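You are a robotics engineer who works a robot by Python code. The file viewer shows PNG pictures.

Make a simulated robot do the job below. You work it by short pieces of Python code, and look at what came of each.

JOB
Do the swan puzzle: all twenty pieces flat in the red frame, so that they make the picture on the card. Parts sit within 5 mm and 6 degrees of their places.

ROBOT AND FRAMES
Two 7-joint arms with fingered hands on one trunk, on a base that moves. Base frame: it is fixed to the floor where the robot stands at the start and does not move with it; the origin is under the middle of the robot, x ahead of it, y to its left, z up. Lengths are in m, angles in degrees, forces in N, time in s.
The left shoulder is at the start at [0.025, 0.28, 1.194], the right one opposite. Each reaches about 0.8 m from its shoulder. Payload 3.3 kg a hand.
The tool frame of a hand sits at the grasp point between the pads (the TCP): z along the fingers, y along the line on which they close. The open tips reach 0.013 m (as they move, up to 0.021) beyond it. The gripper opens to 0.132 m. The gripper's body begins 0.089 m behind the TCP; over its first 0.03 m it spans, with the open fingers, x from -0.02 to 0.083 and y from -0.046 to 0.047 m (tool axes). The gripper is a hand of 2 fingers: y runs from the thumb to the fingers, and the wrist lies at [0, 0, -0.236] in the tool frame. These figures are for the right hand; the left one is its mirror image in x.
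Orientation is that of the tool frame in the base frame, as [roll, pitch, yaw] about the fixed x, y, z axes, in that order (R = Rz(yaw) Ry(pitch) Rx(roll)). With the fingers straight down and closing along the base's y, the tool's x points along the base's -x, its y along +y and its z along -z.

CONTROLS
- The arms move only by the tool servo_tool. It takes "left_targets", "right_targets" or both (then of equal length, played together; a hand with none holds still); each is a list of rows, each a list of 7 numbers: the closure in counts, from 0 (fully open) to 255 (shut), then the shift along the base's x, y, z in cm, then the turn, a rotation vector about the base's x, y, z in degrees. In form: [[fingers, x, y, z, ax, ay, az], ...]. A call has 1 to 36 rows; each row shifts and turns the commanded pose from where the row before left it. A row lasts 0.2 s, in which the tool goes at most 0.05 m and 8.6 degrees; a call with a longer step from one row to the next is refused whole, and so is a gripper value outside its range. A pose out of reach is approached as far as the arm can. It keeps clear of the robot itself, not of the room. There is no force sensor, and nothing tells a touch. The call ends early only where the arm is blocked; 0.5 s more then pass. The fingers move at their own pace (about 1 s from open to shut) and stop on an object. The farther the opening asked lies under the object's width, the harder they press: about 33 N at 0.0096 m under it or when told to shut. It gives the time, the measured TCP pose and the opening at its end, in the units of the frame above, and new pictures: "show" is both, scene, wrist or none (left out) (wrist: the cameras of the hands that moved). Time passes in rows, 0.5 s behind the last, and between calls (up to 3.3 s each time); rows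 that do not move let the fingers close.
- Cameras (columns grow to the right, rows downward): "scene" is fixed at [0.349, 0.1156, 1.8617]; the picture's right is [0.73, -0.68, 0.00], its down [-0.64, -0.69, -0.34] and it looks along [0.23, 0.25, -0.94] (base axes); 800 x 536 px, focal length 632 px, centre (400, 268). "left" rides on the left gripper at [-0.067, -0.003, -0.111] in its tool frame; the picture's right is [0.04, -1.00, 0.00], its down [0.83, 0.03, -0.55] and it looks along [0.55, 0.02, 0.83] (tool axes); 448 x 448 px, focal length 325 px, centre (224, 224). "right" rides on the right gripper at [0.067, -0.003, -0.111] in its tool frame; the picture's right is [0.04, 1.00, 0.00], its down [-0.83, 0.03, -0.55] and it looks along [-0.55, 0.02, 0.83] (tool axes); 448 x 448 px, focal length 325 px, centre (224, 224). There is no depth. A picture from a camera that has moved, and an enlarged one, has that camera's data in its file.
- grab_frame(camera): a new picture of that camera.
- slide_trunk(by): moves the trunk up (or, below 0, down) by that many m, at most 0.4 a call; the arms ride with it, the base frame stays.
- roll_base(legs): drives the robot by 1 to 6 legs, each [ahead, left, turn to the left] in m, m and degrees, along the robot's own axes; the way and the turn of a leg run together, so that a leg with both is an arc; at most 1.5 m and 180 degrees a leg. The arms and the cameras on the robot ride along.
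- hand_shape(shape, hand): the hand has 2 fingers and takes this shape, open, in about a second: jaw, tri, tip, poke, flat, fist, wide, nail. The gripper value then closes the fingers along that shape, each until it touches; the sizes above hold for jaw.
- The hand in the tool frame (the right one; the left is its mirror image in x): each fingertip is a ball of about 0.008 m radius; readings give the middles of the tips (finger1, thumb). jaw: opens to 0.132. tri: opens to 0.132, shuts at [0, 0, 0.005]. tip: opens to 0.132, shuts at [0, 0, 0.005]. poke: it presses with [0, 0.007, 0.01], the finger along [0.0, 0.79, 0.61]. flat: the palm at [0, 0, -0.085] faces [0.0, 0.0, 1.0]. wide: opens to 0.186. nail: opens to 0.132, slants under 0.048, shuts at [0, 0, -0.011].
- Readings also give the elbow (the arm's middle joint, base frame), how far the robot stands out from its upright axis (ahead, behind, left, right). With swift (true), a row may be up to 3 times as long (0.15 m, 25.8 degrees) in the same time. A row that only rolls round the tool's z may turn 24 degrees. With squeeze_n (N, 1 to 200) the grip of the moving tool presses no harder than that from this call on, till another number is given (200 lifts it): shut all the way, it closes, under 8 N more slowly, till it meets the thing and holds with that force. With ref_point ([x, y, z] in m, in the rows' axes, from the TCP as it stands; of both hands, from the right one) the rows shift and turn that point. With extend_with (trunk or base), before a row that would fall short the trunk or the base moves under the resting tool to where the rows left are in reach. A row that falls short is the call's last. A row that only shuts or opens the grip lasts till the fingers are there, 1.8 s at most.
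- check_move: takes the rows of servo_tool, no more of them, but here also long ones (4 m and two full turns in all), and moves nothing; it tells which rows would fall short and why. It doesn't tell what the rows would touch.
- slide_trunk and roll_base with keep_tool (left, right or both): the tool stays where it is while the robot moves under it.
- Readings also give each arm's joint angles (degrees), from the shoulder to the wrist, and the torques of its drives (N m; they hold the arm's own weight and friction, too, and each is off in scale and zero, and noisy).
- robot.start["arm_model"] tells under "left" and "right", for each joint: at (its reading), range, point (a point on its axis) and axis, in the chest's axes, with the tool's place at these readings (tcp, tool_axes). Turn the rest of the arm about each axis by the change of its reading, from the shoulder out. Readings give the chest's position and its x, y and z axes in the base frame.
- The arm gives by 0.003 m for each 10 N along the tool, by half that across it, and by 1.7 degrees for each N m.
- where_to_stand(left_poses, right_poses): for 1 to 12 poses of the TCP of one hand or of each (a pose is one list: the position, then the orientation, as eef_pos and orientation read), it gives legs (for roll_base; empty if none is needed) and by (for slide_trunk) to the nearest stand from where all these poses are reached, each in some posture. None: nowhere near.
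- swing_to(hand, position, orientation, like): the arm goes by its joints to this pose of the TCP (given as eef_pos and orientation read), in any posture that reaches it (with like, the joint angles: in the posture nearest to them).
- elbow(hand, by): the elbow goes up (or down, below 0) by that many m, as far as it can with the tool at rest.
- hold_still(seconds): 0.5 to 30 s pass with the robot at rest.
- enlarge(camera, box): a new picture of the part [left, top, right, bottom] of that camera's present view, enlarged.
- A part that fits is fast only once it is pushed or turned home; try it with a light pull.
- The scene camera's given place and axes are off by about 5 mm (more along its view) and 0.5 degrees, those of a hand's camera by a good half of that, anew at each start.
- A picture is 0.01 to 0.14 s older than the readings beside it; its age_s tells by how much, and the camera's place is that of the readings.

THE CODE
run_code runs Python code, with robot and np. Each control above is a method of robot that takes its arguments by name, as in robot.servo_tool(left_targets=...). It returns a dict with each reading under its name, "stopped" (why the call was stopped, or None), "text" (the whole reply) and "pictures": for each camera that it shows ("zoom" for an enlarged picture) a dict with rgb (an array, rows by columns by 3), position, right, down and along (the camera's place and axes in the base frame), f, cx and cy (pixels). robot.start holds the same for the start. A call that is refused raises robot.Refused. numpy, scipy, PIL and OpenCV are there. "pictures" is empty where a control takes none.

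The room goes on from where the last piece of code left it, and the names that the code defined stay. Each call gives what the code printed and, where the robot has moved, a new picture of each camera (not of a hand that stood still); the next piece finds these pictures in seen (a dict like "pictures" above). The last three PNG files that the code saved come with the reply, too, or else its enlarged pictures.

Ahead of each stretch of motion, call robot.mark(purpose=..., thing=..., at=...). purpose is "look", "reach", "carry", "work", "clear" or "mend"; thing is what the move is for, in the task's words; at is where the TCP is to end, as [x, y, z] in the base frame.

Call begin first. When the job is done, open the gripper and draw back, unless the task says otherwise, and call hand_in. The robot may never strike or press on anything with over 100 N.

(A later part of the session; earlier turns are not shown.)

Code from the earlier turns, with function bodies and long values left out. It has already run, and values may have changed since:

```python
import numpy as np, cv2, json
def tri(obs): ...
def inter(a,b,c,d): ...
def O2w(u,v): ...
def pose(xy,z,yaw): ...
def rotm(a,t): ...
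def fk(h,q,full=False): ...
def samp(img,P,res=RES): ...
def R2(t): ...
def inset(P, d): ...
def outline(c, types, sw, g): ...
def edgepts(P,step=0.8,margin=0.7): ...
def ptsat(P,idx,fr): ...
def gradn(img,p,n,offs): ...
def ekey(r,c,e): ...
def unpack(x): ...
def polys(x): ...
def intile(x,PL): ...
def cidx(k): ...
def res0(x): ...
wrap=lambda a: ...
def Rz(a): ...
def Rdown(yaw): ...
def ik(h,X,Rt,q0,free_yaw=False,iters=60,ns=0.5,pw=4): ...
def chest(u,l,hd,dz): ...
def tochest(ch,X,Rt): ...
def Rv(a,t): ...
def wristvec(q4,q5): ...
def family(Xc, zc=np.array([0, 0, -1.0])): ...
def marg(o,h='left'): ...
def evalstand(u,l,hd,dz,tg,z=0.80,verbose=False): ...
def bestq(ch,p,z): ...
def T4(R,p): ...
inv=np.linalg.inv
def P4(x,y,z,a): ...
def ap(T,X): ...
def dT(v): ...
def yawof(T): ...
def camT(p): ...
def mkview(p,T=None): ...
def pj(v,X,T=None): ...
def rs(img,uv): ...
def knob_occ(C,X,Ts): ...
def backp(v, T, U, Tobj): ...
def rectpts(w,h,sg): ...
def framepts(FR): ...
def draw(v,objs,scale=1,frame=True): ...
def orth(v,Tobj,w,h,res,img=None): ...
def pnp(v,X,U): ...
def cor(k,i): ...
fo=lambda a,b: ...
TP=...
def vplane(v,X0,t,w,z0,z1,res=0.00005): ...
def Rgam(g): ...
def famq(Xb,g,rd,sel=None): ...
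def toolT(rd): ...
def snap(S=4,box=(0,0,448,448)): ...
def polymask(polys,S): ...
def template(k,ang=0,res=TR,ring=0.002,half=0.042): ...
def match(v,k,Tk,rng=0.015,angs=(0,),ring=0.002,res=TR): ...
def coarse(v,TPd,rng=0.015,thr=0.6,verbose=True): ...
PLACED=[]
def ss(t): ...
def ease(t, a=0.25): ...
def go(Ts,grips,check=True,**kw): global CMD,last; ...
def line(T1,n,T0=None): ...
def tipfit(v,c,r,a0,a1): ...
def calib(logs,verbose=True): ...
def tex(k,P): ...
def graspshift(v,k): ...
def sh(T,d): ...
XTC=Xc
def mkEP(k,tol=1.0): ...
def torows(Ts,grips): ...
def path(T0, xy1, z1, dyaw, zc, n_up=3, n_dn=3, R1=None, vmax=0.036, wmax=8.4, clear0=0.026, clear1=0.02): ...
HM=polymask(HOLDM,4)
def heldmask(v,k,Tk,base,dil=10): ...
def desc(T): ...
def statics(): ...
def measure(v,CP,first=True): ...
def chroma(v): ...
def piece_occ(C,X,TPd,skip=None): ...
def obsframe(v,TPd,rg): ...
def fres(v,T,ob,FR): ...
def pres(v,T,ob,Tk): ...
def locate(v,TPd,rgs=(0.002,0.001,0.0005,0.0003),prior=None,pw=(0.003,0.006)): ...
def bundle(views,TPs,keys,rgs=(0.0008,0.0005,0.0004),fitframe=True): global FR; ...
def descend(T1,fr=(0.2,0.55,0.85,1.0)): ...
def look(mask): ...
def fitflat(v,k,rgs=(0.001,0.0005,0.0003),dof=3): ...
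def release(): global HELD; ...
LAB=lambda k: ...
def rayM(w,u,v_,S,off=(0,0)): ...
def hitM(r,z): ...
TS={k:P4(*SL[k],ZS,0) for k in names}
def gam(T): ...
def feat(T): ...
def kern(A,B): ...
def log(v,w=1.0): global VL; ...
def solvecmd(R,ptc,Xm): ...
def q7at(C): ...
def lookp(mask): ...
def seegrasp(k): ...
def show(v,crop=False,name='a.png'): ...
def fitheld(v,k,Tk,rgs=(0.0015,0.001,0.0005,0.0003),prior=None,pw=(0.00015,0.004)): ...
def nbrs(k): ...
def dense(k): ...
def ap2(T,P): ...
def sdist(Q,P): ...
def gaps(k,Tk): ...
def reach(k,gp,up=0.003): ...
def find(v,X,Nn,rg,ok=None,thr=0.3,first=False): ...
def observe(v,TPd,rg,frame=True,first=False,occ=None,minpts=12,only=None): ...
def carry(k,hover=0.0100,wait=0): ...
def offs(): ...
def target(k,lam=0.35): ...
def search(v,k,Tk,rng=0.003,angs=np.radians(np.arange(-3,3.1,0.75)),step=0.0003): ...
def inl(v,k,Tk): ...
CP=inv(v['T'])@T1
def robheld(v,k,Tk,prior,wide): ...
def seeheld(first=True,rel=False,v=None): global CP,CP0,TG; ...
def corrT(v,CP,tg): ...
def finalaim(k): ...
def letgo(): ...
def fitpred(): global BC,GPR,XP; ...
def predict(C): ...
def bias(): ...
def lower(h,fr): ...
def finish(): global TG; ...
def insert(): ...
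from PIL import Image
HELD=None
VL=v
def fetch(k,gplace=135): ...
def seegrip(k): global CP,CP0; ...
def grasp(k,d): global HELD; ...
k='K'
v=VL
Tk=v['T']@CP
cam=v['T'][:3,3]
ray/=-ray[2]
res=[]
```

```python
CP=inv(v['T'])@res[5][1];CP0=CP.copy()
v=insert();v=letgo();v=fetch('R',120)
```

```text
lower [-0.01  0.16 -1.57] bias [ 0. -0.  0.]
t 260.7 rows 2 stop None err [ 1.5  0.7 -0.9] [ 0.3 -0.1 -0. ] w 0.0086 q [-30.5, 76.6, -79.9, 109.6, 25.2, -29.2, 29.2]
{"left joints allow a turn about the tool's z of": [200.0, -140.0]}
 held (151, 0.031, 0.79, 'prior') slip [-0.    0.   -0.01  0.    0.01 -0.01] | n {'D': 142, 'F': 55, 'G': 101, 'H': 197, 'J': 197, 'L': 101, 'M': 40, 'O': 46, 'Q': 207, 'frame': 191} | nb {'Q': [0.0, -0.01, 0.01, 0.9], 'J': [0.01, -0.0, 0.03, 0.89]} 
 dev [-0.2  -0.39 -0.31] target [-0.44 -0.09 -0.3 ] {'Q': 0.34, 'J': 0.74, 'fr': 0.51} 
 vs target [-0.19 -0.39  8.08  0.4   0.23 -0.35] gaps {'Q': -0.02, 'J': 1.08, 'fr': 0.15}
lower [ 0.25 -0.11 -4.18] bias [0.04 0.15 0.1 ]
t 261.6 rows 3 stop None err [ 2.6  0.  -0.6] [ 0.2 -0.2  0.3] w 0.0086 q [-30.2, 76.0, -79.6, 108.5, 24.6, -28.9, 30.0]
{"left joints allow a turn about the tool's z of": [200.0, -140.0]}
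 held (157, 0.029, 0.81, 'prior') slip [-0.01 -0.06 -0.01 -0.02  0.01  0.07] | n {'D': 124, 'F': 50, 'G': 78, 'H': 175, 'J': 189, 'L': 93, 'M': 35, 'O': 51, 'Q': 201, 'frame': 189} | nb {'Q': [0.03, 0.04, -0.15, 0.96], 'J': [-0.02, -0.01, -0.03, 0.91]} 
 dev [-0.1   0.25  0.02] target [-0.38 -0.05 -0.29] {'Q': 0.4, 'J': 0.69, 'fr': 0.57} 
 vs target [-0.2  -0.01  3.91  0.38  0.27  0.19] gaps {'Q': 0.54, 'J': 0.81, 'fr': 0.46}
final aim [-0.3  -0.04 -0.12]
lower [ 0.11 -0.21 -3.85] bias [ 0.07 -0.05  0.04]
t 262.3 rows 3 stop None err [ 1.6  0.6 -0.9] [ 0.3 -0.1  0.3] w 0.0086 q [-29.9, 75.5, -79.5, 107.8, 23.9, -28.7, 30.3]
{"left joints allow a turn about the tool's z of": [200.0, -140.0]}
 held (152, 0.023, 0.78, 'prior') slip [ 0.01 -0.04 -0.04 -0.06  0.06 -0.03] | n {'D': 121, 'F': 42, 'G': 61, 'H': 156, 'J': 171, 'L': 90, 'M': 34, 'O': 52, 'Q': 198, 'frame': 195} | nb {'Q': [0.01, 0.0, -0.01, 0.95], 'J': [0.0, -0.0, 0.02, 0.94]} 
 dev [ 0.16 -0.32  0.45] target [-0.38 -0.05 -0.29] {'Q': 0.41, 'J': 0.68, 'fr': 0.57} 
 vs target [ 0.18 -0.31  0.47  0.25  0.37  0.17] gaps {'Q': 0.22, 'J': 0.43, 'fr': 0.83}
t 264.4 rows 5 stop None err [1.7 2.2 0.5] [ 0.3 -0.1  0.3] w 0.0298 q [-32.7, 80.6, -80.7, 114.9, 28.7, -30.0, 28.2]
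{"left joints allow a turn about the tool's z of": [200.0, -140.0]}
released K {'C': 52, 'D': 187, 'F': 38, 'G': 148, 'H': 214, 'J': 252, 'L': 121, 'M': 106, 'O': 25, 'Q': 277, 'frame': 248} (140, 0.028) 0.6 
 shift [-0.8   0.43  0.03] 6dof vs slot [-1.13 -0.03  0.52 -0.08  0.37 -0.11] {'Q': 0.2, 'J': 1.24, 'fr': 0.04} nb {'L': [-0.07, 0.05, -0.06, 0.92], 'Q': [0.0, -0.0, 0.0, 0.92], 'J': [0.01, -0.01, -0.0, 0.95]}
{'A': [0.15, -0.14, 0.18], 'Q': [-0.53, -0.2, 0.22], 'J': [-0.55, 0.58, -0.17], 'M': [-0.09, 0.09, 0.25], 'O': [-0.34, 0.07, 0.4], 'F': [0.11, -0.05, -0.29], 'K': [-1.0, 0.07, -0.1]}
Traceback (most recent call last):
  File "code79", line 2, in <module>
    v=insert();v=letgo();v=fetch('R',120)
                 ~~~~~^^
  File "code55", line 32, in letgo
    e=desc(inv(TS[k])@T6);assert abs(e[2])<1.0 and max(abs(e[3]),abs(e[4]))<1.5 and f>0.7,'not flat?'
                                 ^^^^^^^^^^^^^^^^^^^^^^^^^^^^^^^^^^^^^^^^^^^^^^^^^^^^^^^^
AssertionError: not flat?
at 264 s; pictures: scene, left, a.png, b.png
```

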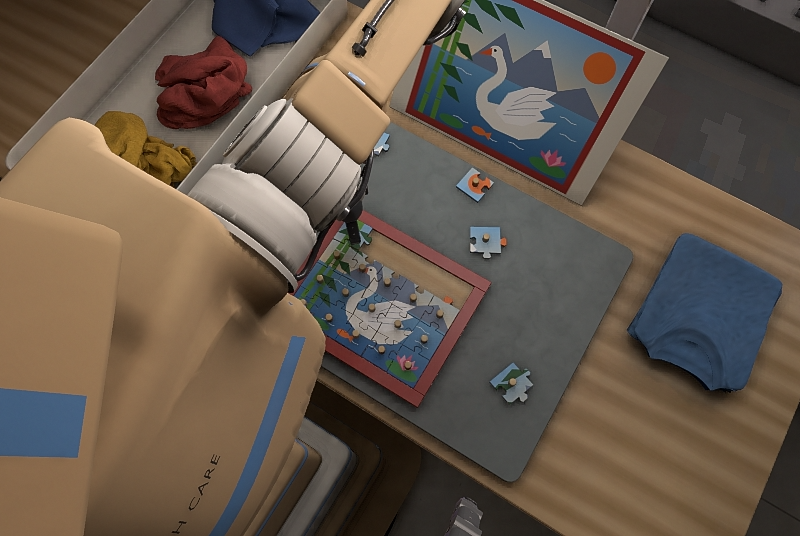

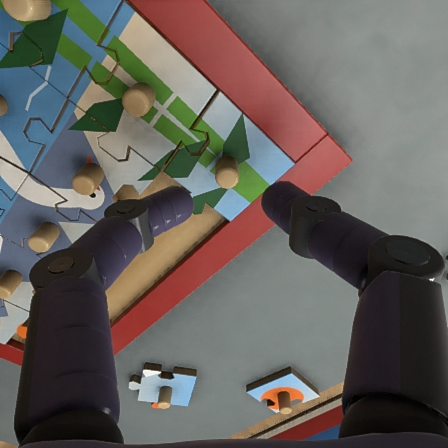

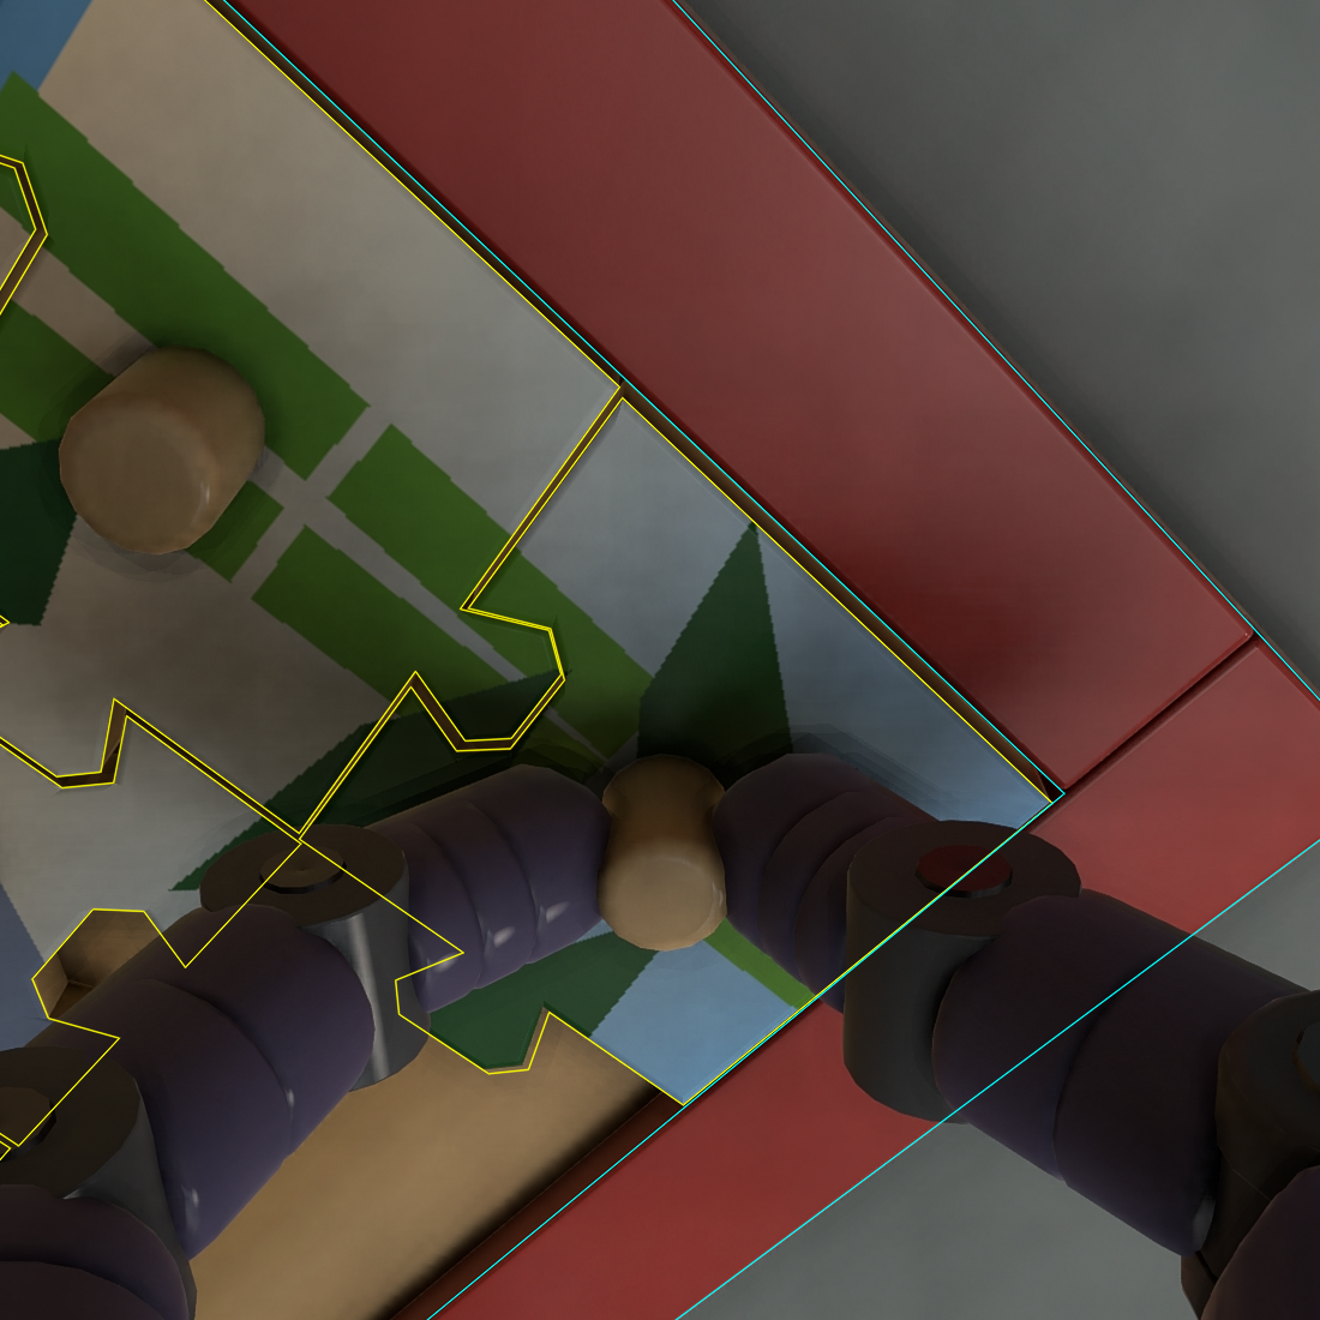

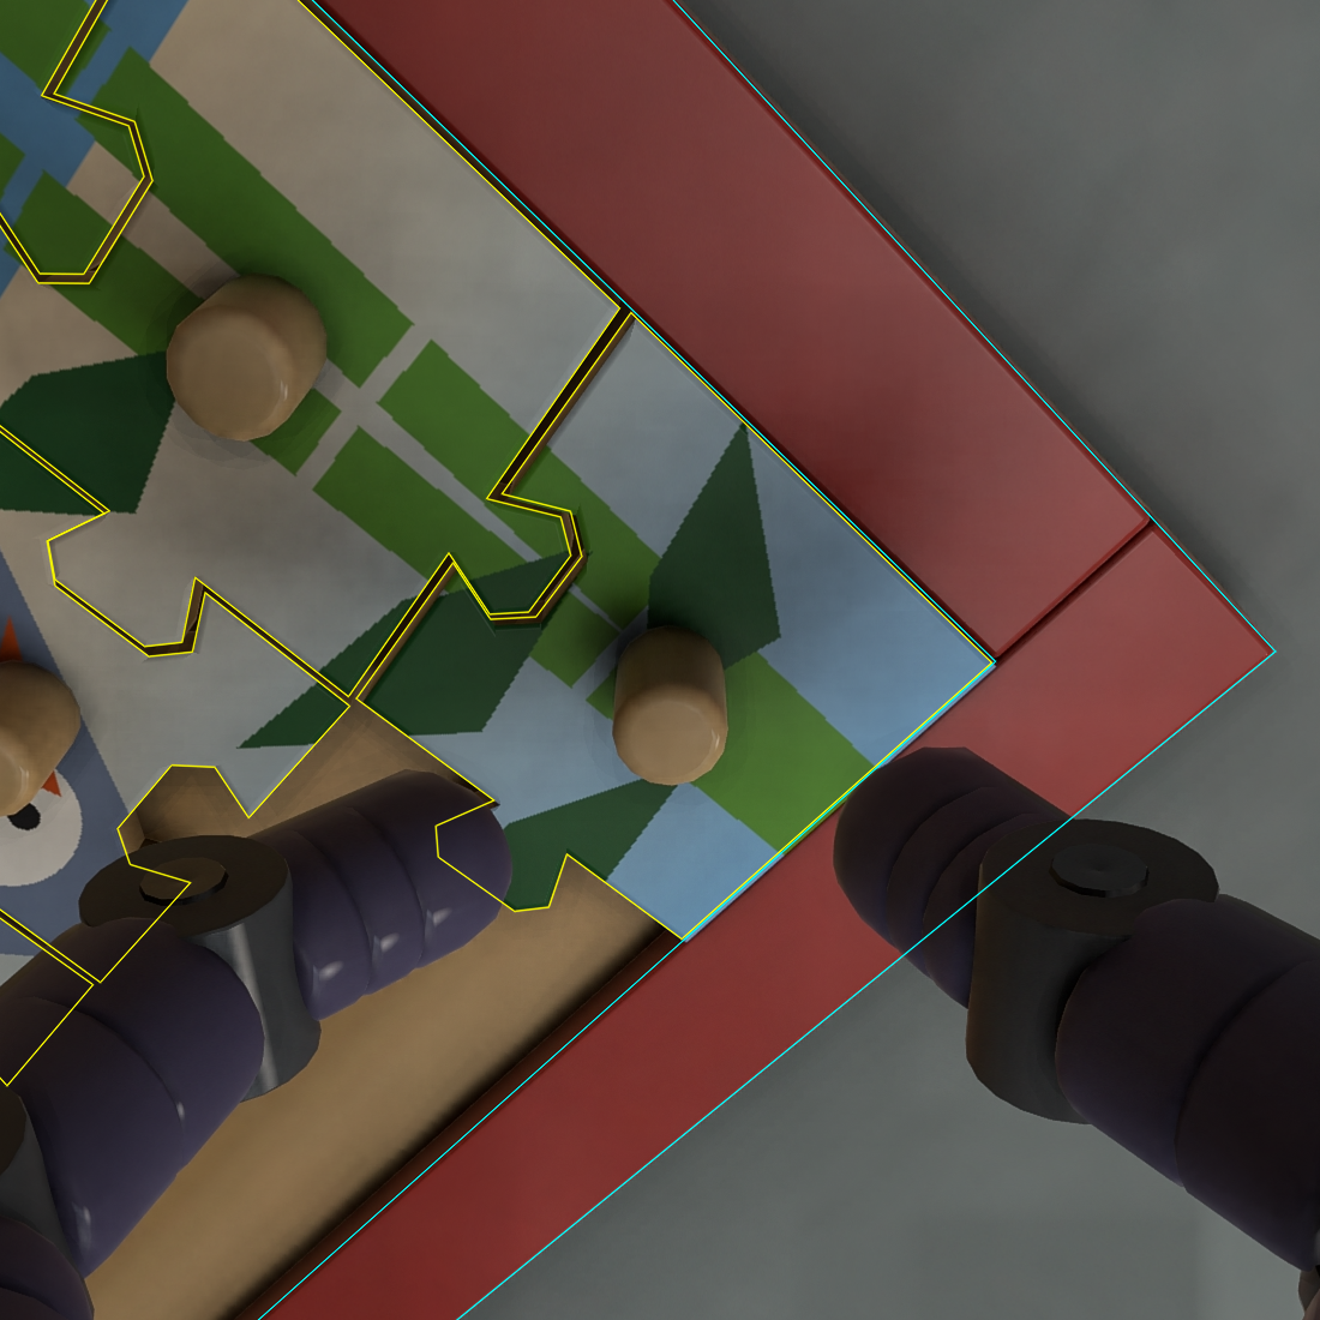

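```python
k='K';v=VL
Tk=TP[k].copy();cam=v['T'][:3,3];ray=(Tk[:3,3]-cam);ray/=-ray[2]
for dz in (-0.002,-0.001,0):
  for dy in (0,0.0004):
    T=Tk.copy();T[:3,3]+=ray*dz+[0,dy,0]
    Tb,ib=fitheld(v,k,T,(0.0008,0.0005,0.0003,0.0002),pw=(0.01,0.2))
    print(dz,dy,'free',ib,inl(v,k,Tb),desc(inv(TS[k])@Tb))
for dx in (0,0.0004):
  for dy in (0,0.0004):
    T=Tk.copy();T[:3,3]+=[dx,dy,0]
    Tb,ib=fitheld(v,k,T,(0.0004,0.0003,0.0002),prior=T,pw=(0.00001,0.0001))
    print(dx,dy,'flat',ib,inl(v,k,Tb),desc(inv(TS[k])@Tb))
u=pj(v,Tk[None,:3,3])[0];print(u,v['rgb'].shape)
x,y=int(u[0]),int(u[1])
Image.fromarray(np.asarray(v['rgb'])[y-340:y+330,x-330:x+340].astype('uint8')).resize((1340,1340),Image.BICUBIC).save('c.png')
```

```text
-0.002 0 free (161, 0.027) 0.71 [-1.24  0.15  0.93  1.35  0.79  0.33]
-0.002 0.0004 free (161, 0.028) 0.71 [-1.25  0.14  0.94  1.34  0.81  0.34]
-0.001 0 free (161, 0.025) 0.71 [-1.24  0.15  0.91  1.36  0.79  0.34]
-0.001 0.0004 free (182, 0.027) 0.71 [-1.07  0.64  0.27  0.39  0.13  0.05]
0 0 free (174, 0.018) 0.71 [-0.99  0.86 -0.07  0.1  -0.17 -0.04]
0 0.0004 free (161, 0.027) 0.71 [-1.24  0.14  0.93  1.38  0.77  0.33]
0 0 flat (142, 0.025) 0.59 [-1.01  0.09  0.    0.   -0.   -0.06]
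0 0.0004 flat (168, 0.019) 0.71 [-1.01  0.84  0.    0.   -0.   -0.03]
0.0004 0 flat (143, 0.027) 0.59 [-1.    0.09  0.    0.   -0.   -0.07]
0.0004 0.0004 flat (169, 0.018) 0.7 [-1.01  0.84  0.    0.   -0.   -0.03]
[904.40346218 659.94485047] (1792, 1792, 3)
at 264 s; pictures: c.png
```

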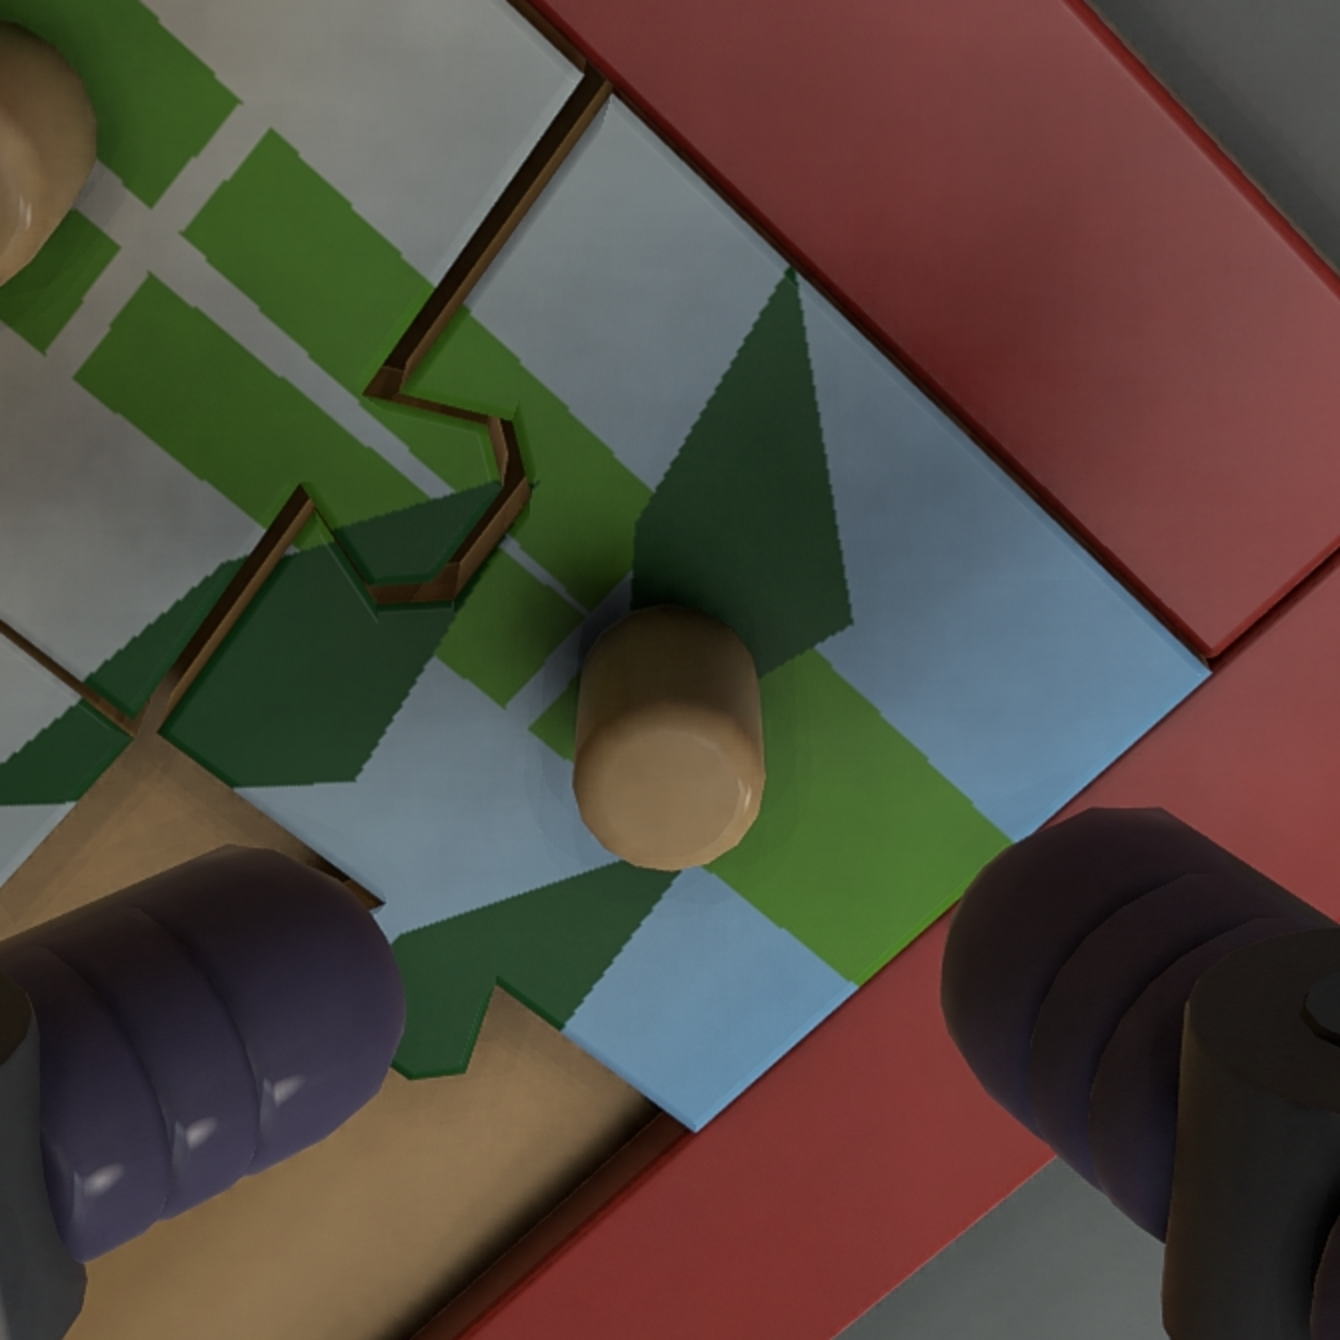

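```python
TP['K']=Tb.copy();print(fitflat(v,'K',(0.0003,0.0002)),desc(inv(TS['K'])@TP['K']),gaps('K',TP['K']),PLACED,HELD)
print(desc(inv(TS['R'])@target('R')),gaps('R',target('R')))
v=fetch('R',120)
```

```text
(169, 0.019) [-1.01  0.84  0.    0.   -0.   -0.03] {'Q': -0.01, 'J': 1.47, 'fr': 0.07} ['P', 'T', 'I', 'E', 'N', 'L', 'G', 'C', 'S', 'A', 'Q', 'J', 'M', 'O', 'F', 'K'] None
[-0.53  0.5   0.    0.    0.   -0.27] {'J': 0.47, 'K': 0.24, 'Q': 1.55, 'M': 1.52, 'fr': 0.36}
reach R dyaw 55 q7 28.2 137
t 268.4 rows 18 stop None err [ 2.5  2.4 -0.8] [-0.1  0.2  0.4] w 0.0298 q [29.7, 44.6, -56.9, 81.3, -65.7, -35.1, 116.4]
{"left joints allow a turn about the tool's z of": [320.0, -260.0]}
match [ 0.7871 -0.0003 -0.      0.      0.7322] {'R': (195, 0.03)} (195, 0.026) piece moved [-0.   -0.    0.    0.    0.   -0.04] 
err vs pred [ 0.    0.26 -0.16] to go [-0.02 -0.24 -2.84]
t 270.3 rows 4 stop None err [2.7 0.2 0.9] [-0.1  0.2  0.4] w 0.0094 q [29.6, 44.3, -57.1, 80.7, -65.2, -35.1, 115.9]
{"left joints allow a turn about the tool's z of": [320.0, -250.0]}
{} cam dev [0. 0. 0.] held (177, 0.038, 0.77, 'prior') moved [ 0.66 -0.78  0.1   0.05 -0.1   1.31] in tool [   0.48    0.41   15.3  -179.97    0.32   28.93]
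carry R rot -71 q7 115.9 24 gamma 119
t 274.4 rows 20 stop None err [ 1.7  0.7 -0.1] [ 0.1 -0.2  0.4] w 0.0094 q [-18.4, 80.4, -79.5, 113.5, 9.7, -32.7, 22.1]
{"left joints allow a turn about the tool's z of": [190.0, -150.0]}
 held (192, 0.03, 0.87, 'free') slip [-0.23 -0.21  0.15  0.35  0.72  0.79] | n {'A': 81, 'C': 121, 'F': 69, 'G': 132, 'H': 214, 'J': 234, 'K': 197, 'L': 35, 'M': 136, 'O': 93, 'Q': 160, 'S': 80, 'frame': 183} | nb {'J': [-0.01, 0.03, -0.01, 0.95], 'K': [0.01, -0.03, -0.01, 0.69]} 
 dev [0.36 0.34 0.66] target [-0.51  0.5  -0.24] {'J': 0.49, 'K': 0.26, 'Q': 1.56, 'M': 1.5, 'fr': 0.38} 
 vs target [ 0.11  0.14 10.8   0.61  0.44  0.92] gaps {'J': 0.17, 'K': 0.02, 'Q': 1.63, 'M': 1.72, 'fr': 0.06}
at 274 s; pictures: scene, left, a.png
```

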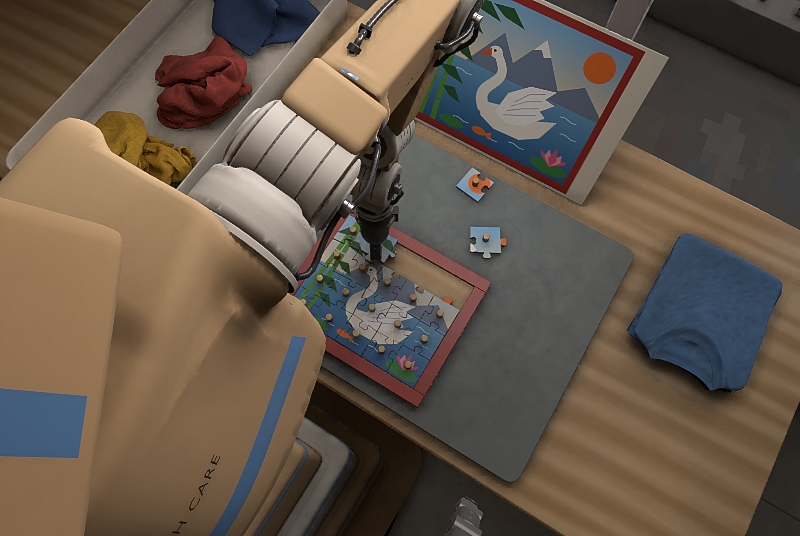

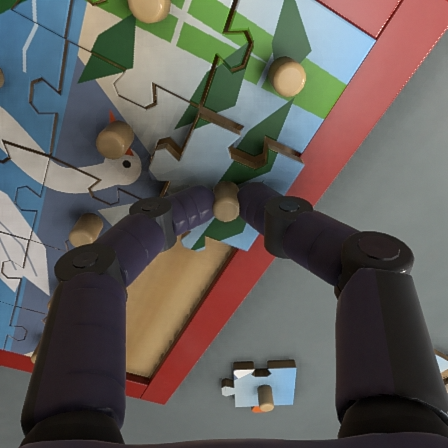

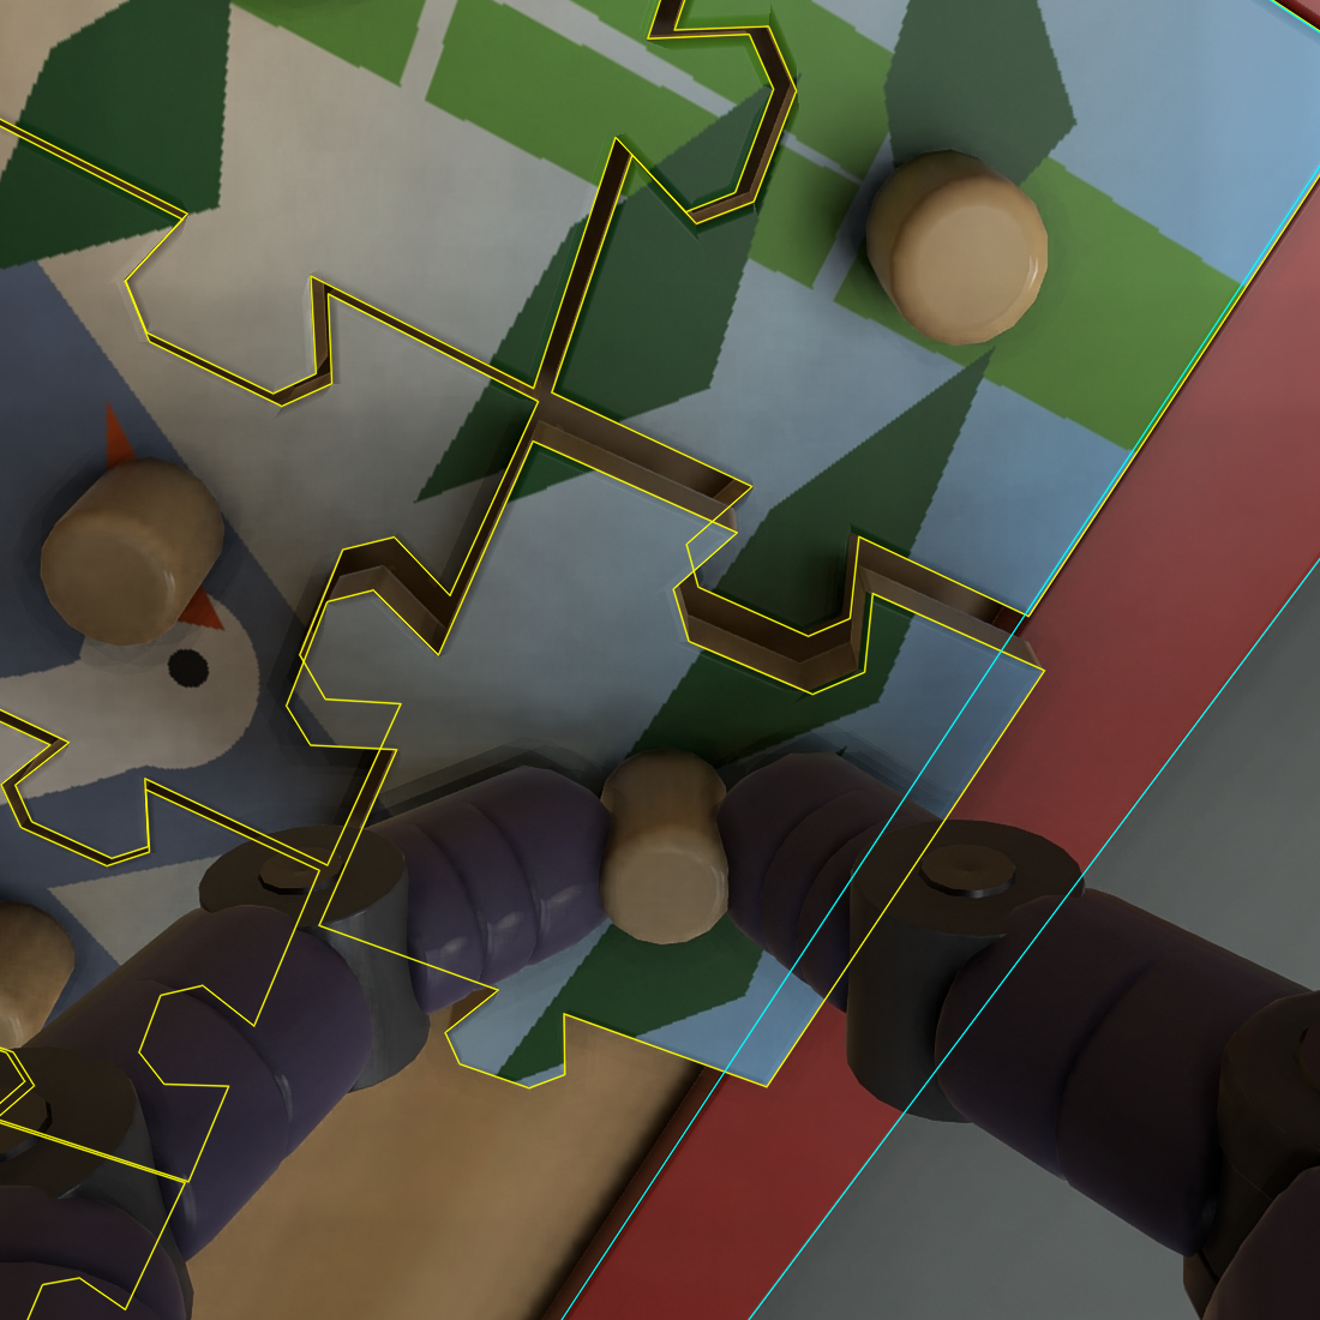

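```python
v=insert();v=letgo();v=fetch('B')
```

```text
lower [-0.02  0.22 -2.41] bias [0. 0. 0.]
t 275.0 rows 2 stop None err [2.6 1.2 0.9] [ 0.  -0.   0.3] w 0.0094 q [-18.8, 80.3, -79.8, 112.5, 10.7, -30.8, 20.7]
{"left joints allow a turn about the tool's z of": [190.0, -150.0]}
 held (193, 0.034, 0.86, 'prior') slip [-0.01 -0.02  0.03  0.01  0.02  0.02] | n {'A': 70, 'C': 123, 'F': 58, 'G': 137, 'H': 214, 'J': 209, 'K': 148, 'L': 44, 'M': 121, 'O': 87, 'Q': 163, 'S': 85, 'frame': 168} | nb {'J': [0.01, 0.01, 0.0, 0.97], 'K': [0.01, -0.02, -0.01, 0.88]} 
 dev [-0.77 -0.22  0.21] target [-0.49  0.5  -0.22] {'J': 0.5, 'K': 0.27, 'Q': 1.56, 'M': 1.48, 'fr': 0.39} 
 vs target [-0.8  -0.23  8.64 -0.28  0.02 -0.12] gaps {'J': -0.31, 'K': 0.19, 'Q': 1.21, 'M': 2.04, 'fr': 0.56}
lower [ 0.36 -0.49 -4.57] bias [ 0.24  0.04 -0.06]
t 276.1 rows 3 stop None err [3.1 1.1 0.1] [-0.  -0.1  0.2] w 0.0094 q [-18.5, 79.4, -79.5, 111.2, 10.2, -30.4, 20.9]
{"left joints allow a turn about the tool's z of": [190.0, -150.0]}
 held (191, 0.031, 0.85, 'prior') slip [-0.   -0.01 -0.04 -0.04  0.04  0.14] | n {'A': 80, 'C': 113, 'F': 63, 'G': 123, 'H': 212, 'J': 208, 'K': 141, 'L': 38, 'M': 121, 'O': 84, 'Q': 160, 'S': 70, 'frame': 175} | nb {'J': [-0.0, 0.01, 0.01, 0.97], 'K': [0.01, -0.01, -0.0, 0.89]} 
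 dev [ 0.46  0.34 -0.37] target [-0.48  0.5  -0.21] {'J': 0.51, 'K': 0.28, 'Q': 1.56, 'M': 1.48, 'fr': 0.39} 
 vs target [ 0.2   0.32  3.65 -0.34  0.01  0.05] gaps {'J': 0.46, 'K': 0.29, 'Q': 1.93, 'M': 1.62, 'fr': 0.1}
final aim [-0.38  0.4  -0.08]
lower [-0.21 -0.06 -3.71] bias [-0.11 -0.16  0.16]
t 276.7 rows 3 stop None err [ 2.9  1.3 -0.7] [ 0.  -0.   0.1] w 0.0094 q [-18.3, 78.8, -79.4, 110.4, 9.8, -30.2, 21.0]
{"left joints allow a turn about the tool's z of": [190.0, -150.0]}
 held (191, 0.035, 0.83, 'prior') slip [ 0.01  0.06  0.04  0.13 -0.04 -0.02] | n {'A': 72, 'C': 104, 'F': 76, 'G': 113, 'H': 213, 'J': 202, 'K': 141, 'L': 36, 'M': 118, 'O': 77, 'Q': 160, 'S': 62, 'frame': 178} | nb {'J': [-0.01, 0.0, 0.0, 0.94], 'K': [0.01, -0.01, -0.01, 0.9]} 
 dev [0.13 0.14 0.02] target [-0.47  0.5  -0.2 ] {'J': 0.51, 'K': 0.29, 'Q': 1.57, 'M': 1.47, 'fr': 0.4} 
 vs target [ 0.34  0.3   0.   -0.22 -0.01  0.01] gaps {'J': 0.35, 'K': 0.24, 'Q': 1.99, 'M': 1.53, 'fr': 0.1}
t 278.8 rows 5 stop None err [2.9 1.1 0.7] [ 0.  -0.   0.1] w 0.0296 q [-19.9, 84.6, -80.1, 117.8, 12.4, -31.8, 20.4]
{"left joints allow a turn about the tool's z of": [190.0, -150.0]}
released R {'A': 23, 'C': 162, 'G': 158, 'H': 218, 'J': 310, 'K': 209, 'L': 42, 'M': 153, 'O': 58, 'Q': 162, 'S': 86, 'frame': 141} (240, 0.034) 0.87 
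 shift [0.05 0.05 0.1 ] 6dof vs slot [-0.19  0.73  0.3   0.47  0.26  0.02] {'J': 0.26, 'K': 0.24, 'Q': 2.07, 'M': 1.57, 'fr': 0.1} nb {'G': [-0.01, 0.02, 0.05, 0.97], 'Q': [-0.0, -0.02, 0.08, 0.86], 'J': [0.03, -0.01, -0.03, 0.97], 'M': [-0.01, 0.03, 0.02, 0.95], 'K': [0.0, 0.01, 0.05, 0.81]}
{'Q': [-0.53, -0.22, 0.3], 'J': [-0.54, 0.61, -0.2], 'M': [-0.1, 0.11, 0.27], 'O': [-0.34, 0.07, 0.4], 'F': [0.11, -0.05, -0.29], 'K': [-0.97, 0.78, -0.02], 'R': [-0.08, 0.85, -0.09]}
reach B dyaw 24 q7 20.4 61
t 282.0 rows 14 stop None err [ 3.8  2.4 -0.1] [ 0.1 -0.   0.3] w 0.0296 q [-34.3, 72.0, -87.3, 61.9, 32.2, 8.8, 56.8]
{"left joints allow a turn about the tool's z of": [250.0, -140.0]}
match [ 0.7124  0.0006 -0.      0.      0.6634] {'B': (197, 0.03), 'D': (17, 0.01)} (196, 0.031) piece moved [ 0.    0.    0.    0.    0.   -0.04] 
err vs pred [-0.44  0.21 -0.44] to go [ 0.42 -0.2  -2.56]
t 283.9 rows 4 stop None err [ 2.5  1.8 -0.1] [ 0.1 -0.   0.3] w 0.0089 q [-34.1, 71.7, -87.2, 61.6, 32.0, 8.9, 56.8]
{"left joints allow a turn about the tool's z of": [250.0, -140.0]}
{'D': 24} cam dev [ 0.06 -0.21  0.02] held (177, 0.032, 0.89, 'prior') moved [ 1.7  -1.11  0.06  0.01 -0.1   0.26] in tool [   0.84    1.21   15.36 -179.85    0.1    44.86]
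carry B rot -7 q7 56.8 42 gamma 134
t 287.6 rows 18 stop None err [ 2.7  1.8 -0. ] [0.2 0.3 0.6] w 0.0089 q [-14.7, 80.7, -69.3, 113.7, -6.9, -32.6, 45.5]
{"left joints allow a turn about the tool's z of": [220.0, -120.0]}
 held (177, 0.035, 0.91, 'prior') slip [-0.1   0.06 -0.07 -0.12  0.15 -0.12] | n {'C': 94, 'F': 49, 'H': 221, 'J': 152, 'K': 77, 'M': 237, 'O': 211, 'R': 206, 'S': 63, 'frame': 143} | nb {'M': [0.01, -0.04, 0.02, 0.82], 'R': [0.0, 0.04, 0.08, 0.84]} 
 dev [-0.29 -0.2   0.12] target [-0.02  0.39 -0.4 ] {'M': 0.47, 'R': 0.3, 'J': 1.17, 'O': 1.08, 'fr': 0.42} 
 vs target [-0.38 -0.18 10.05 -0.16  0.22  0.18] gaps {'M': 0.28, 'R': 0.0, 'J': 0.78, 'O': 1.12, 'fr': 0.67}
at 288 s; pictures: scene, left, b.png, a.png
```

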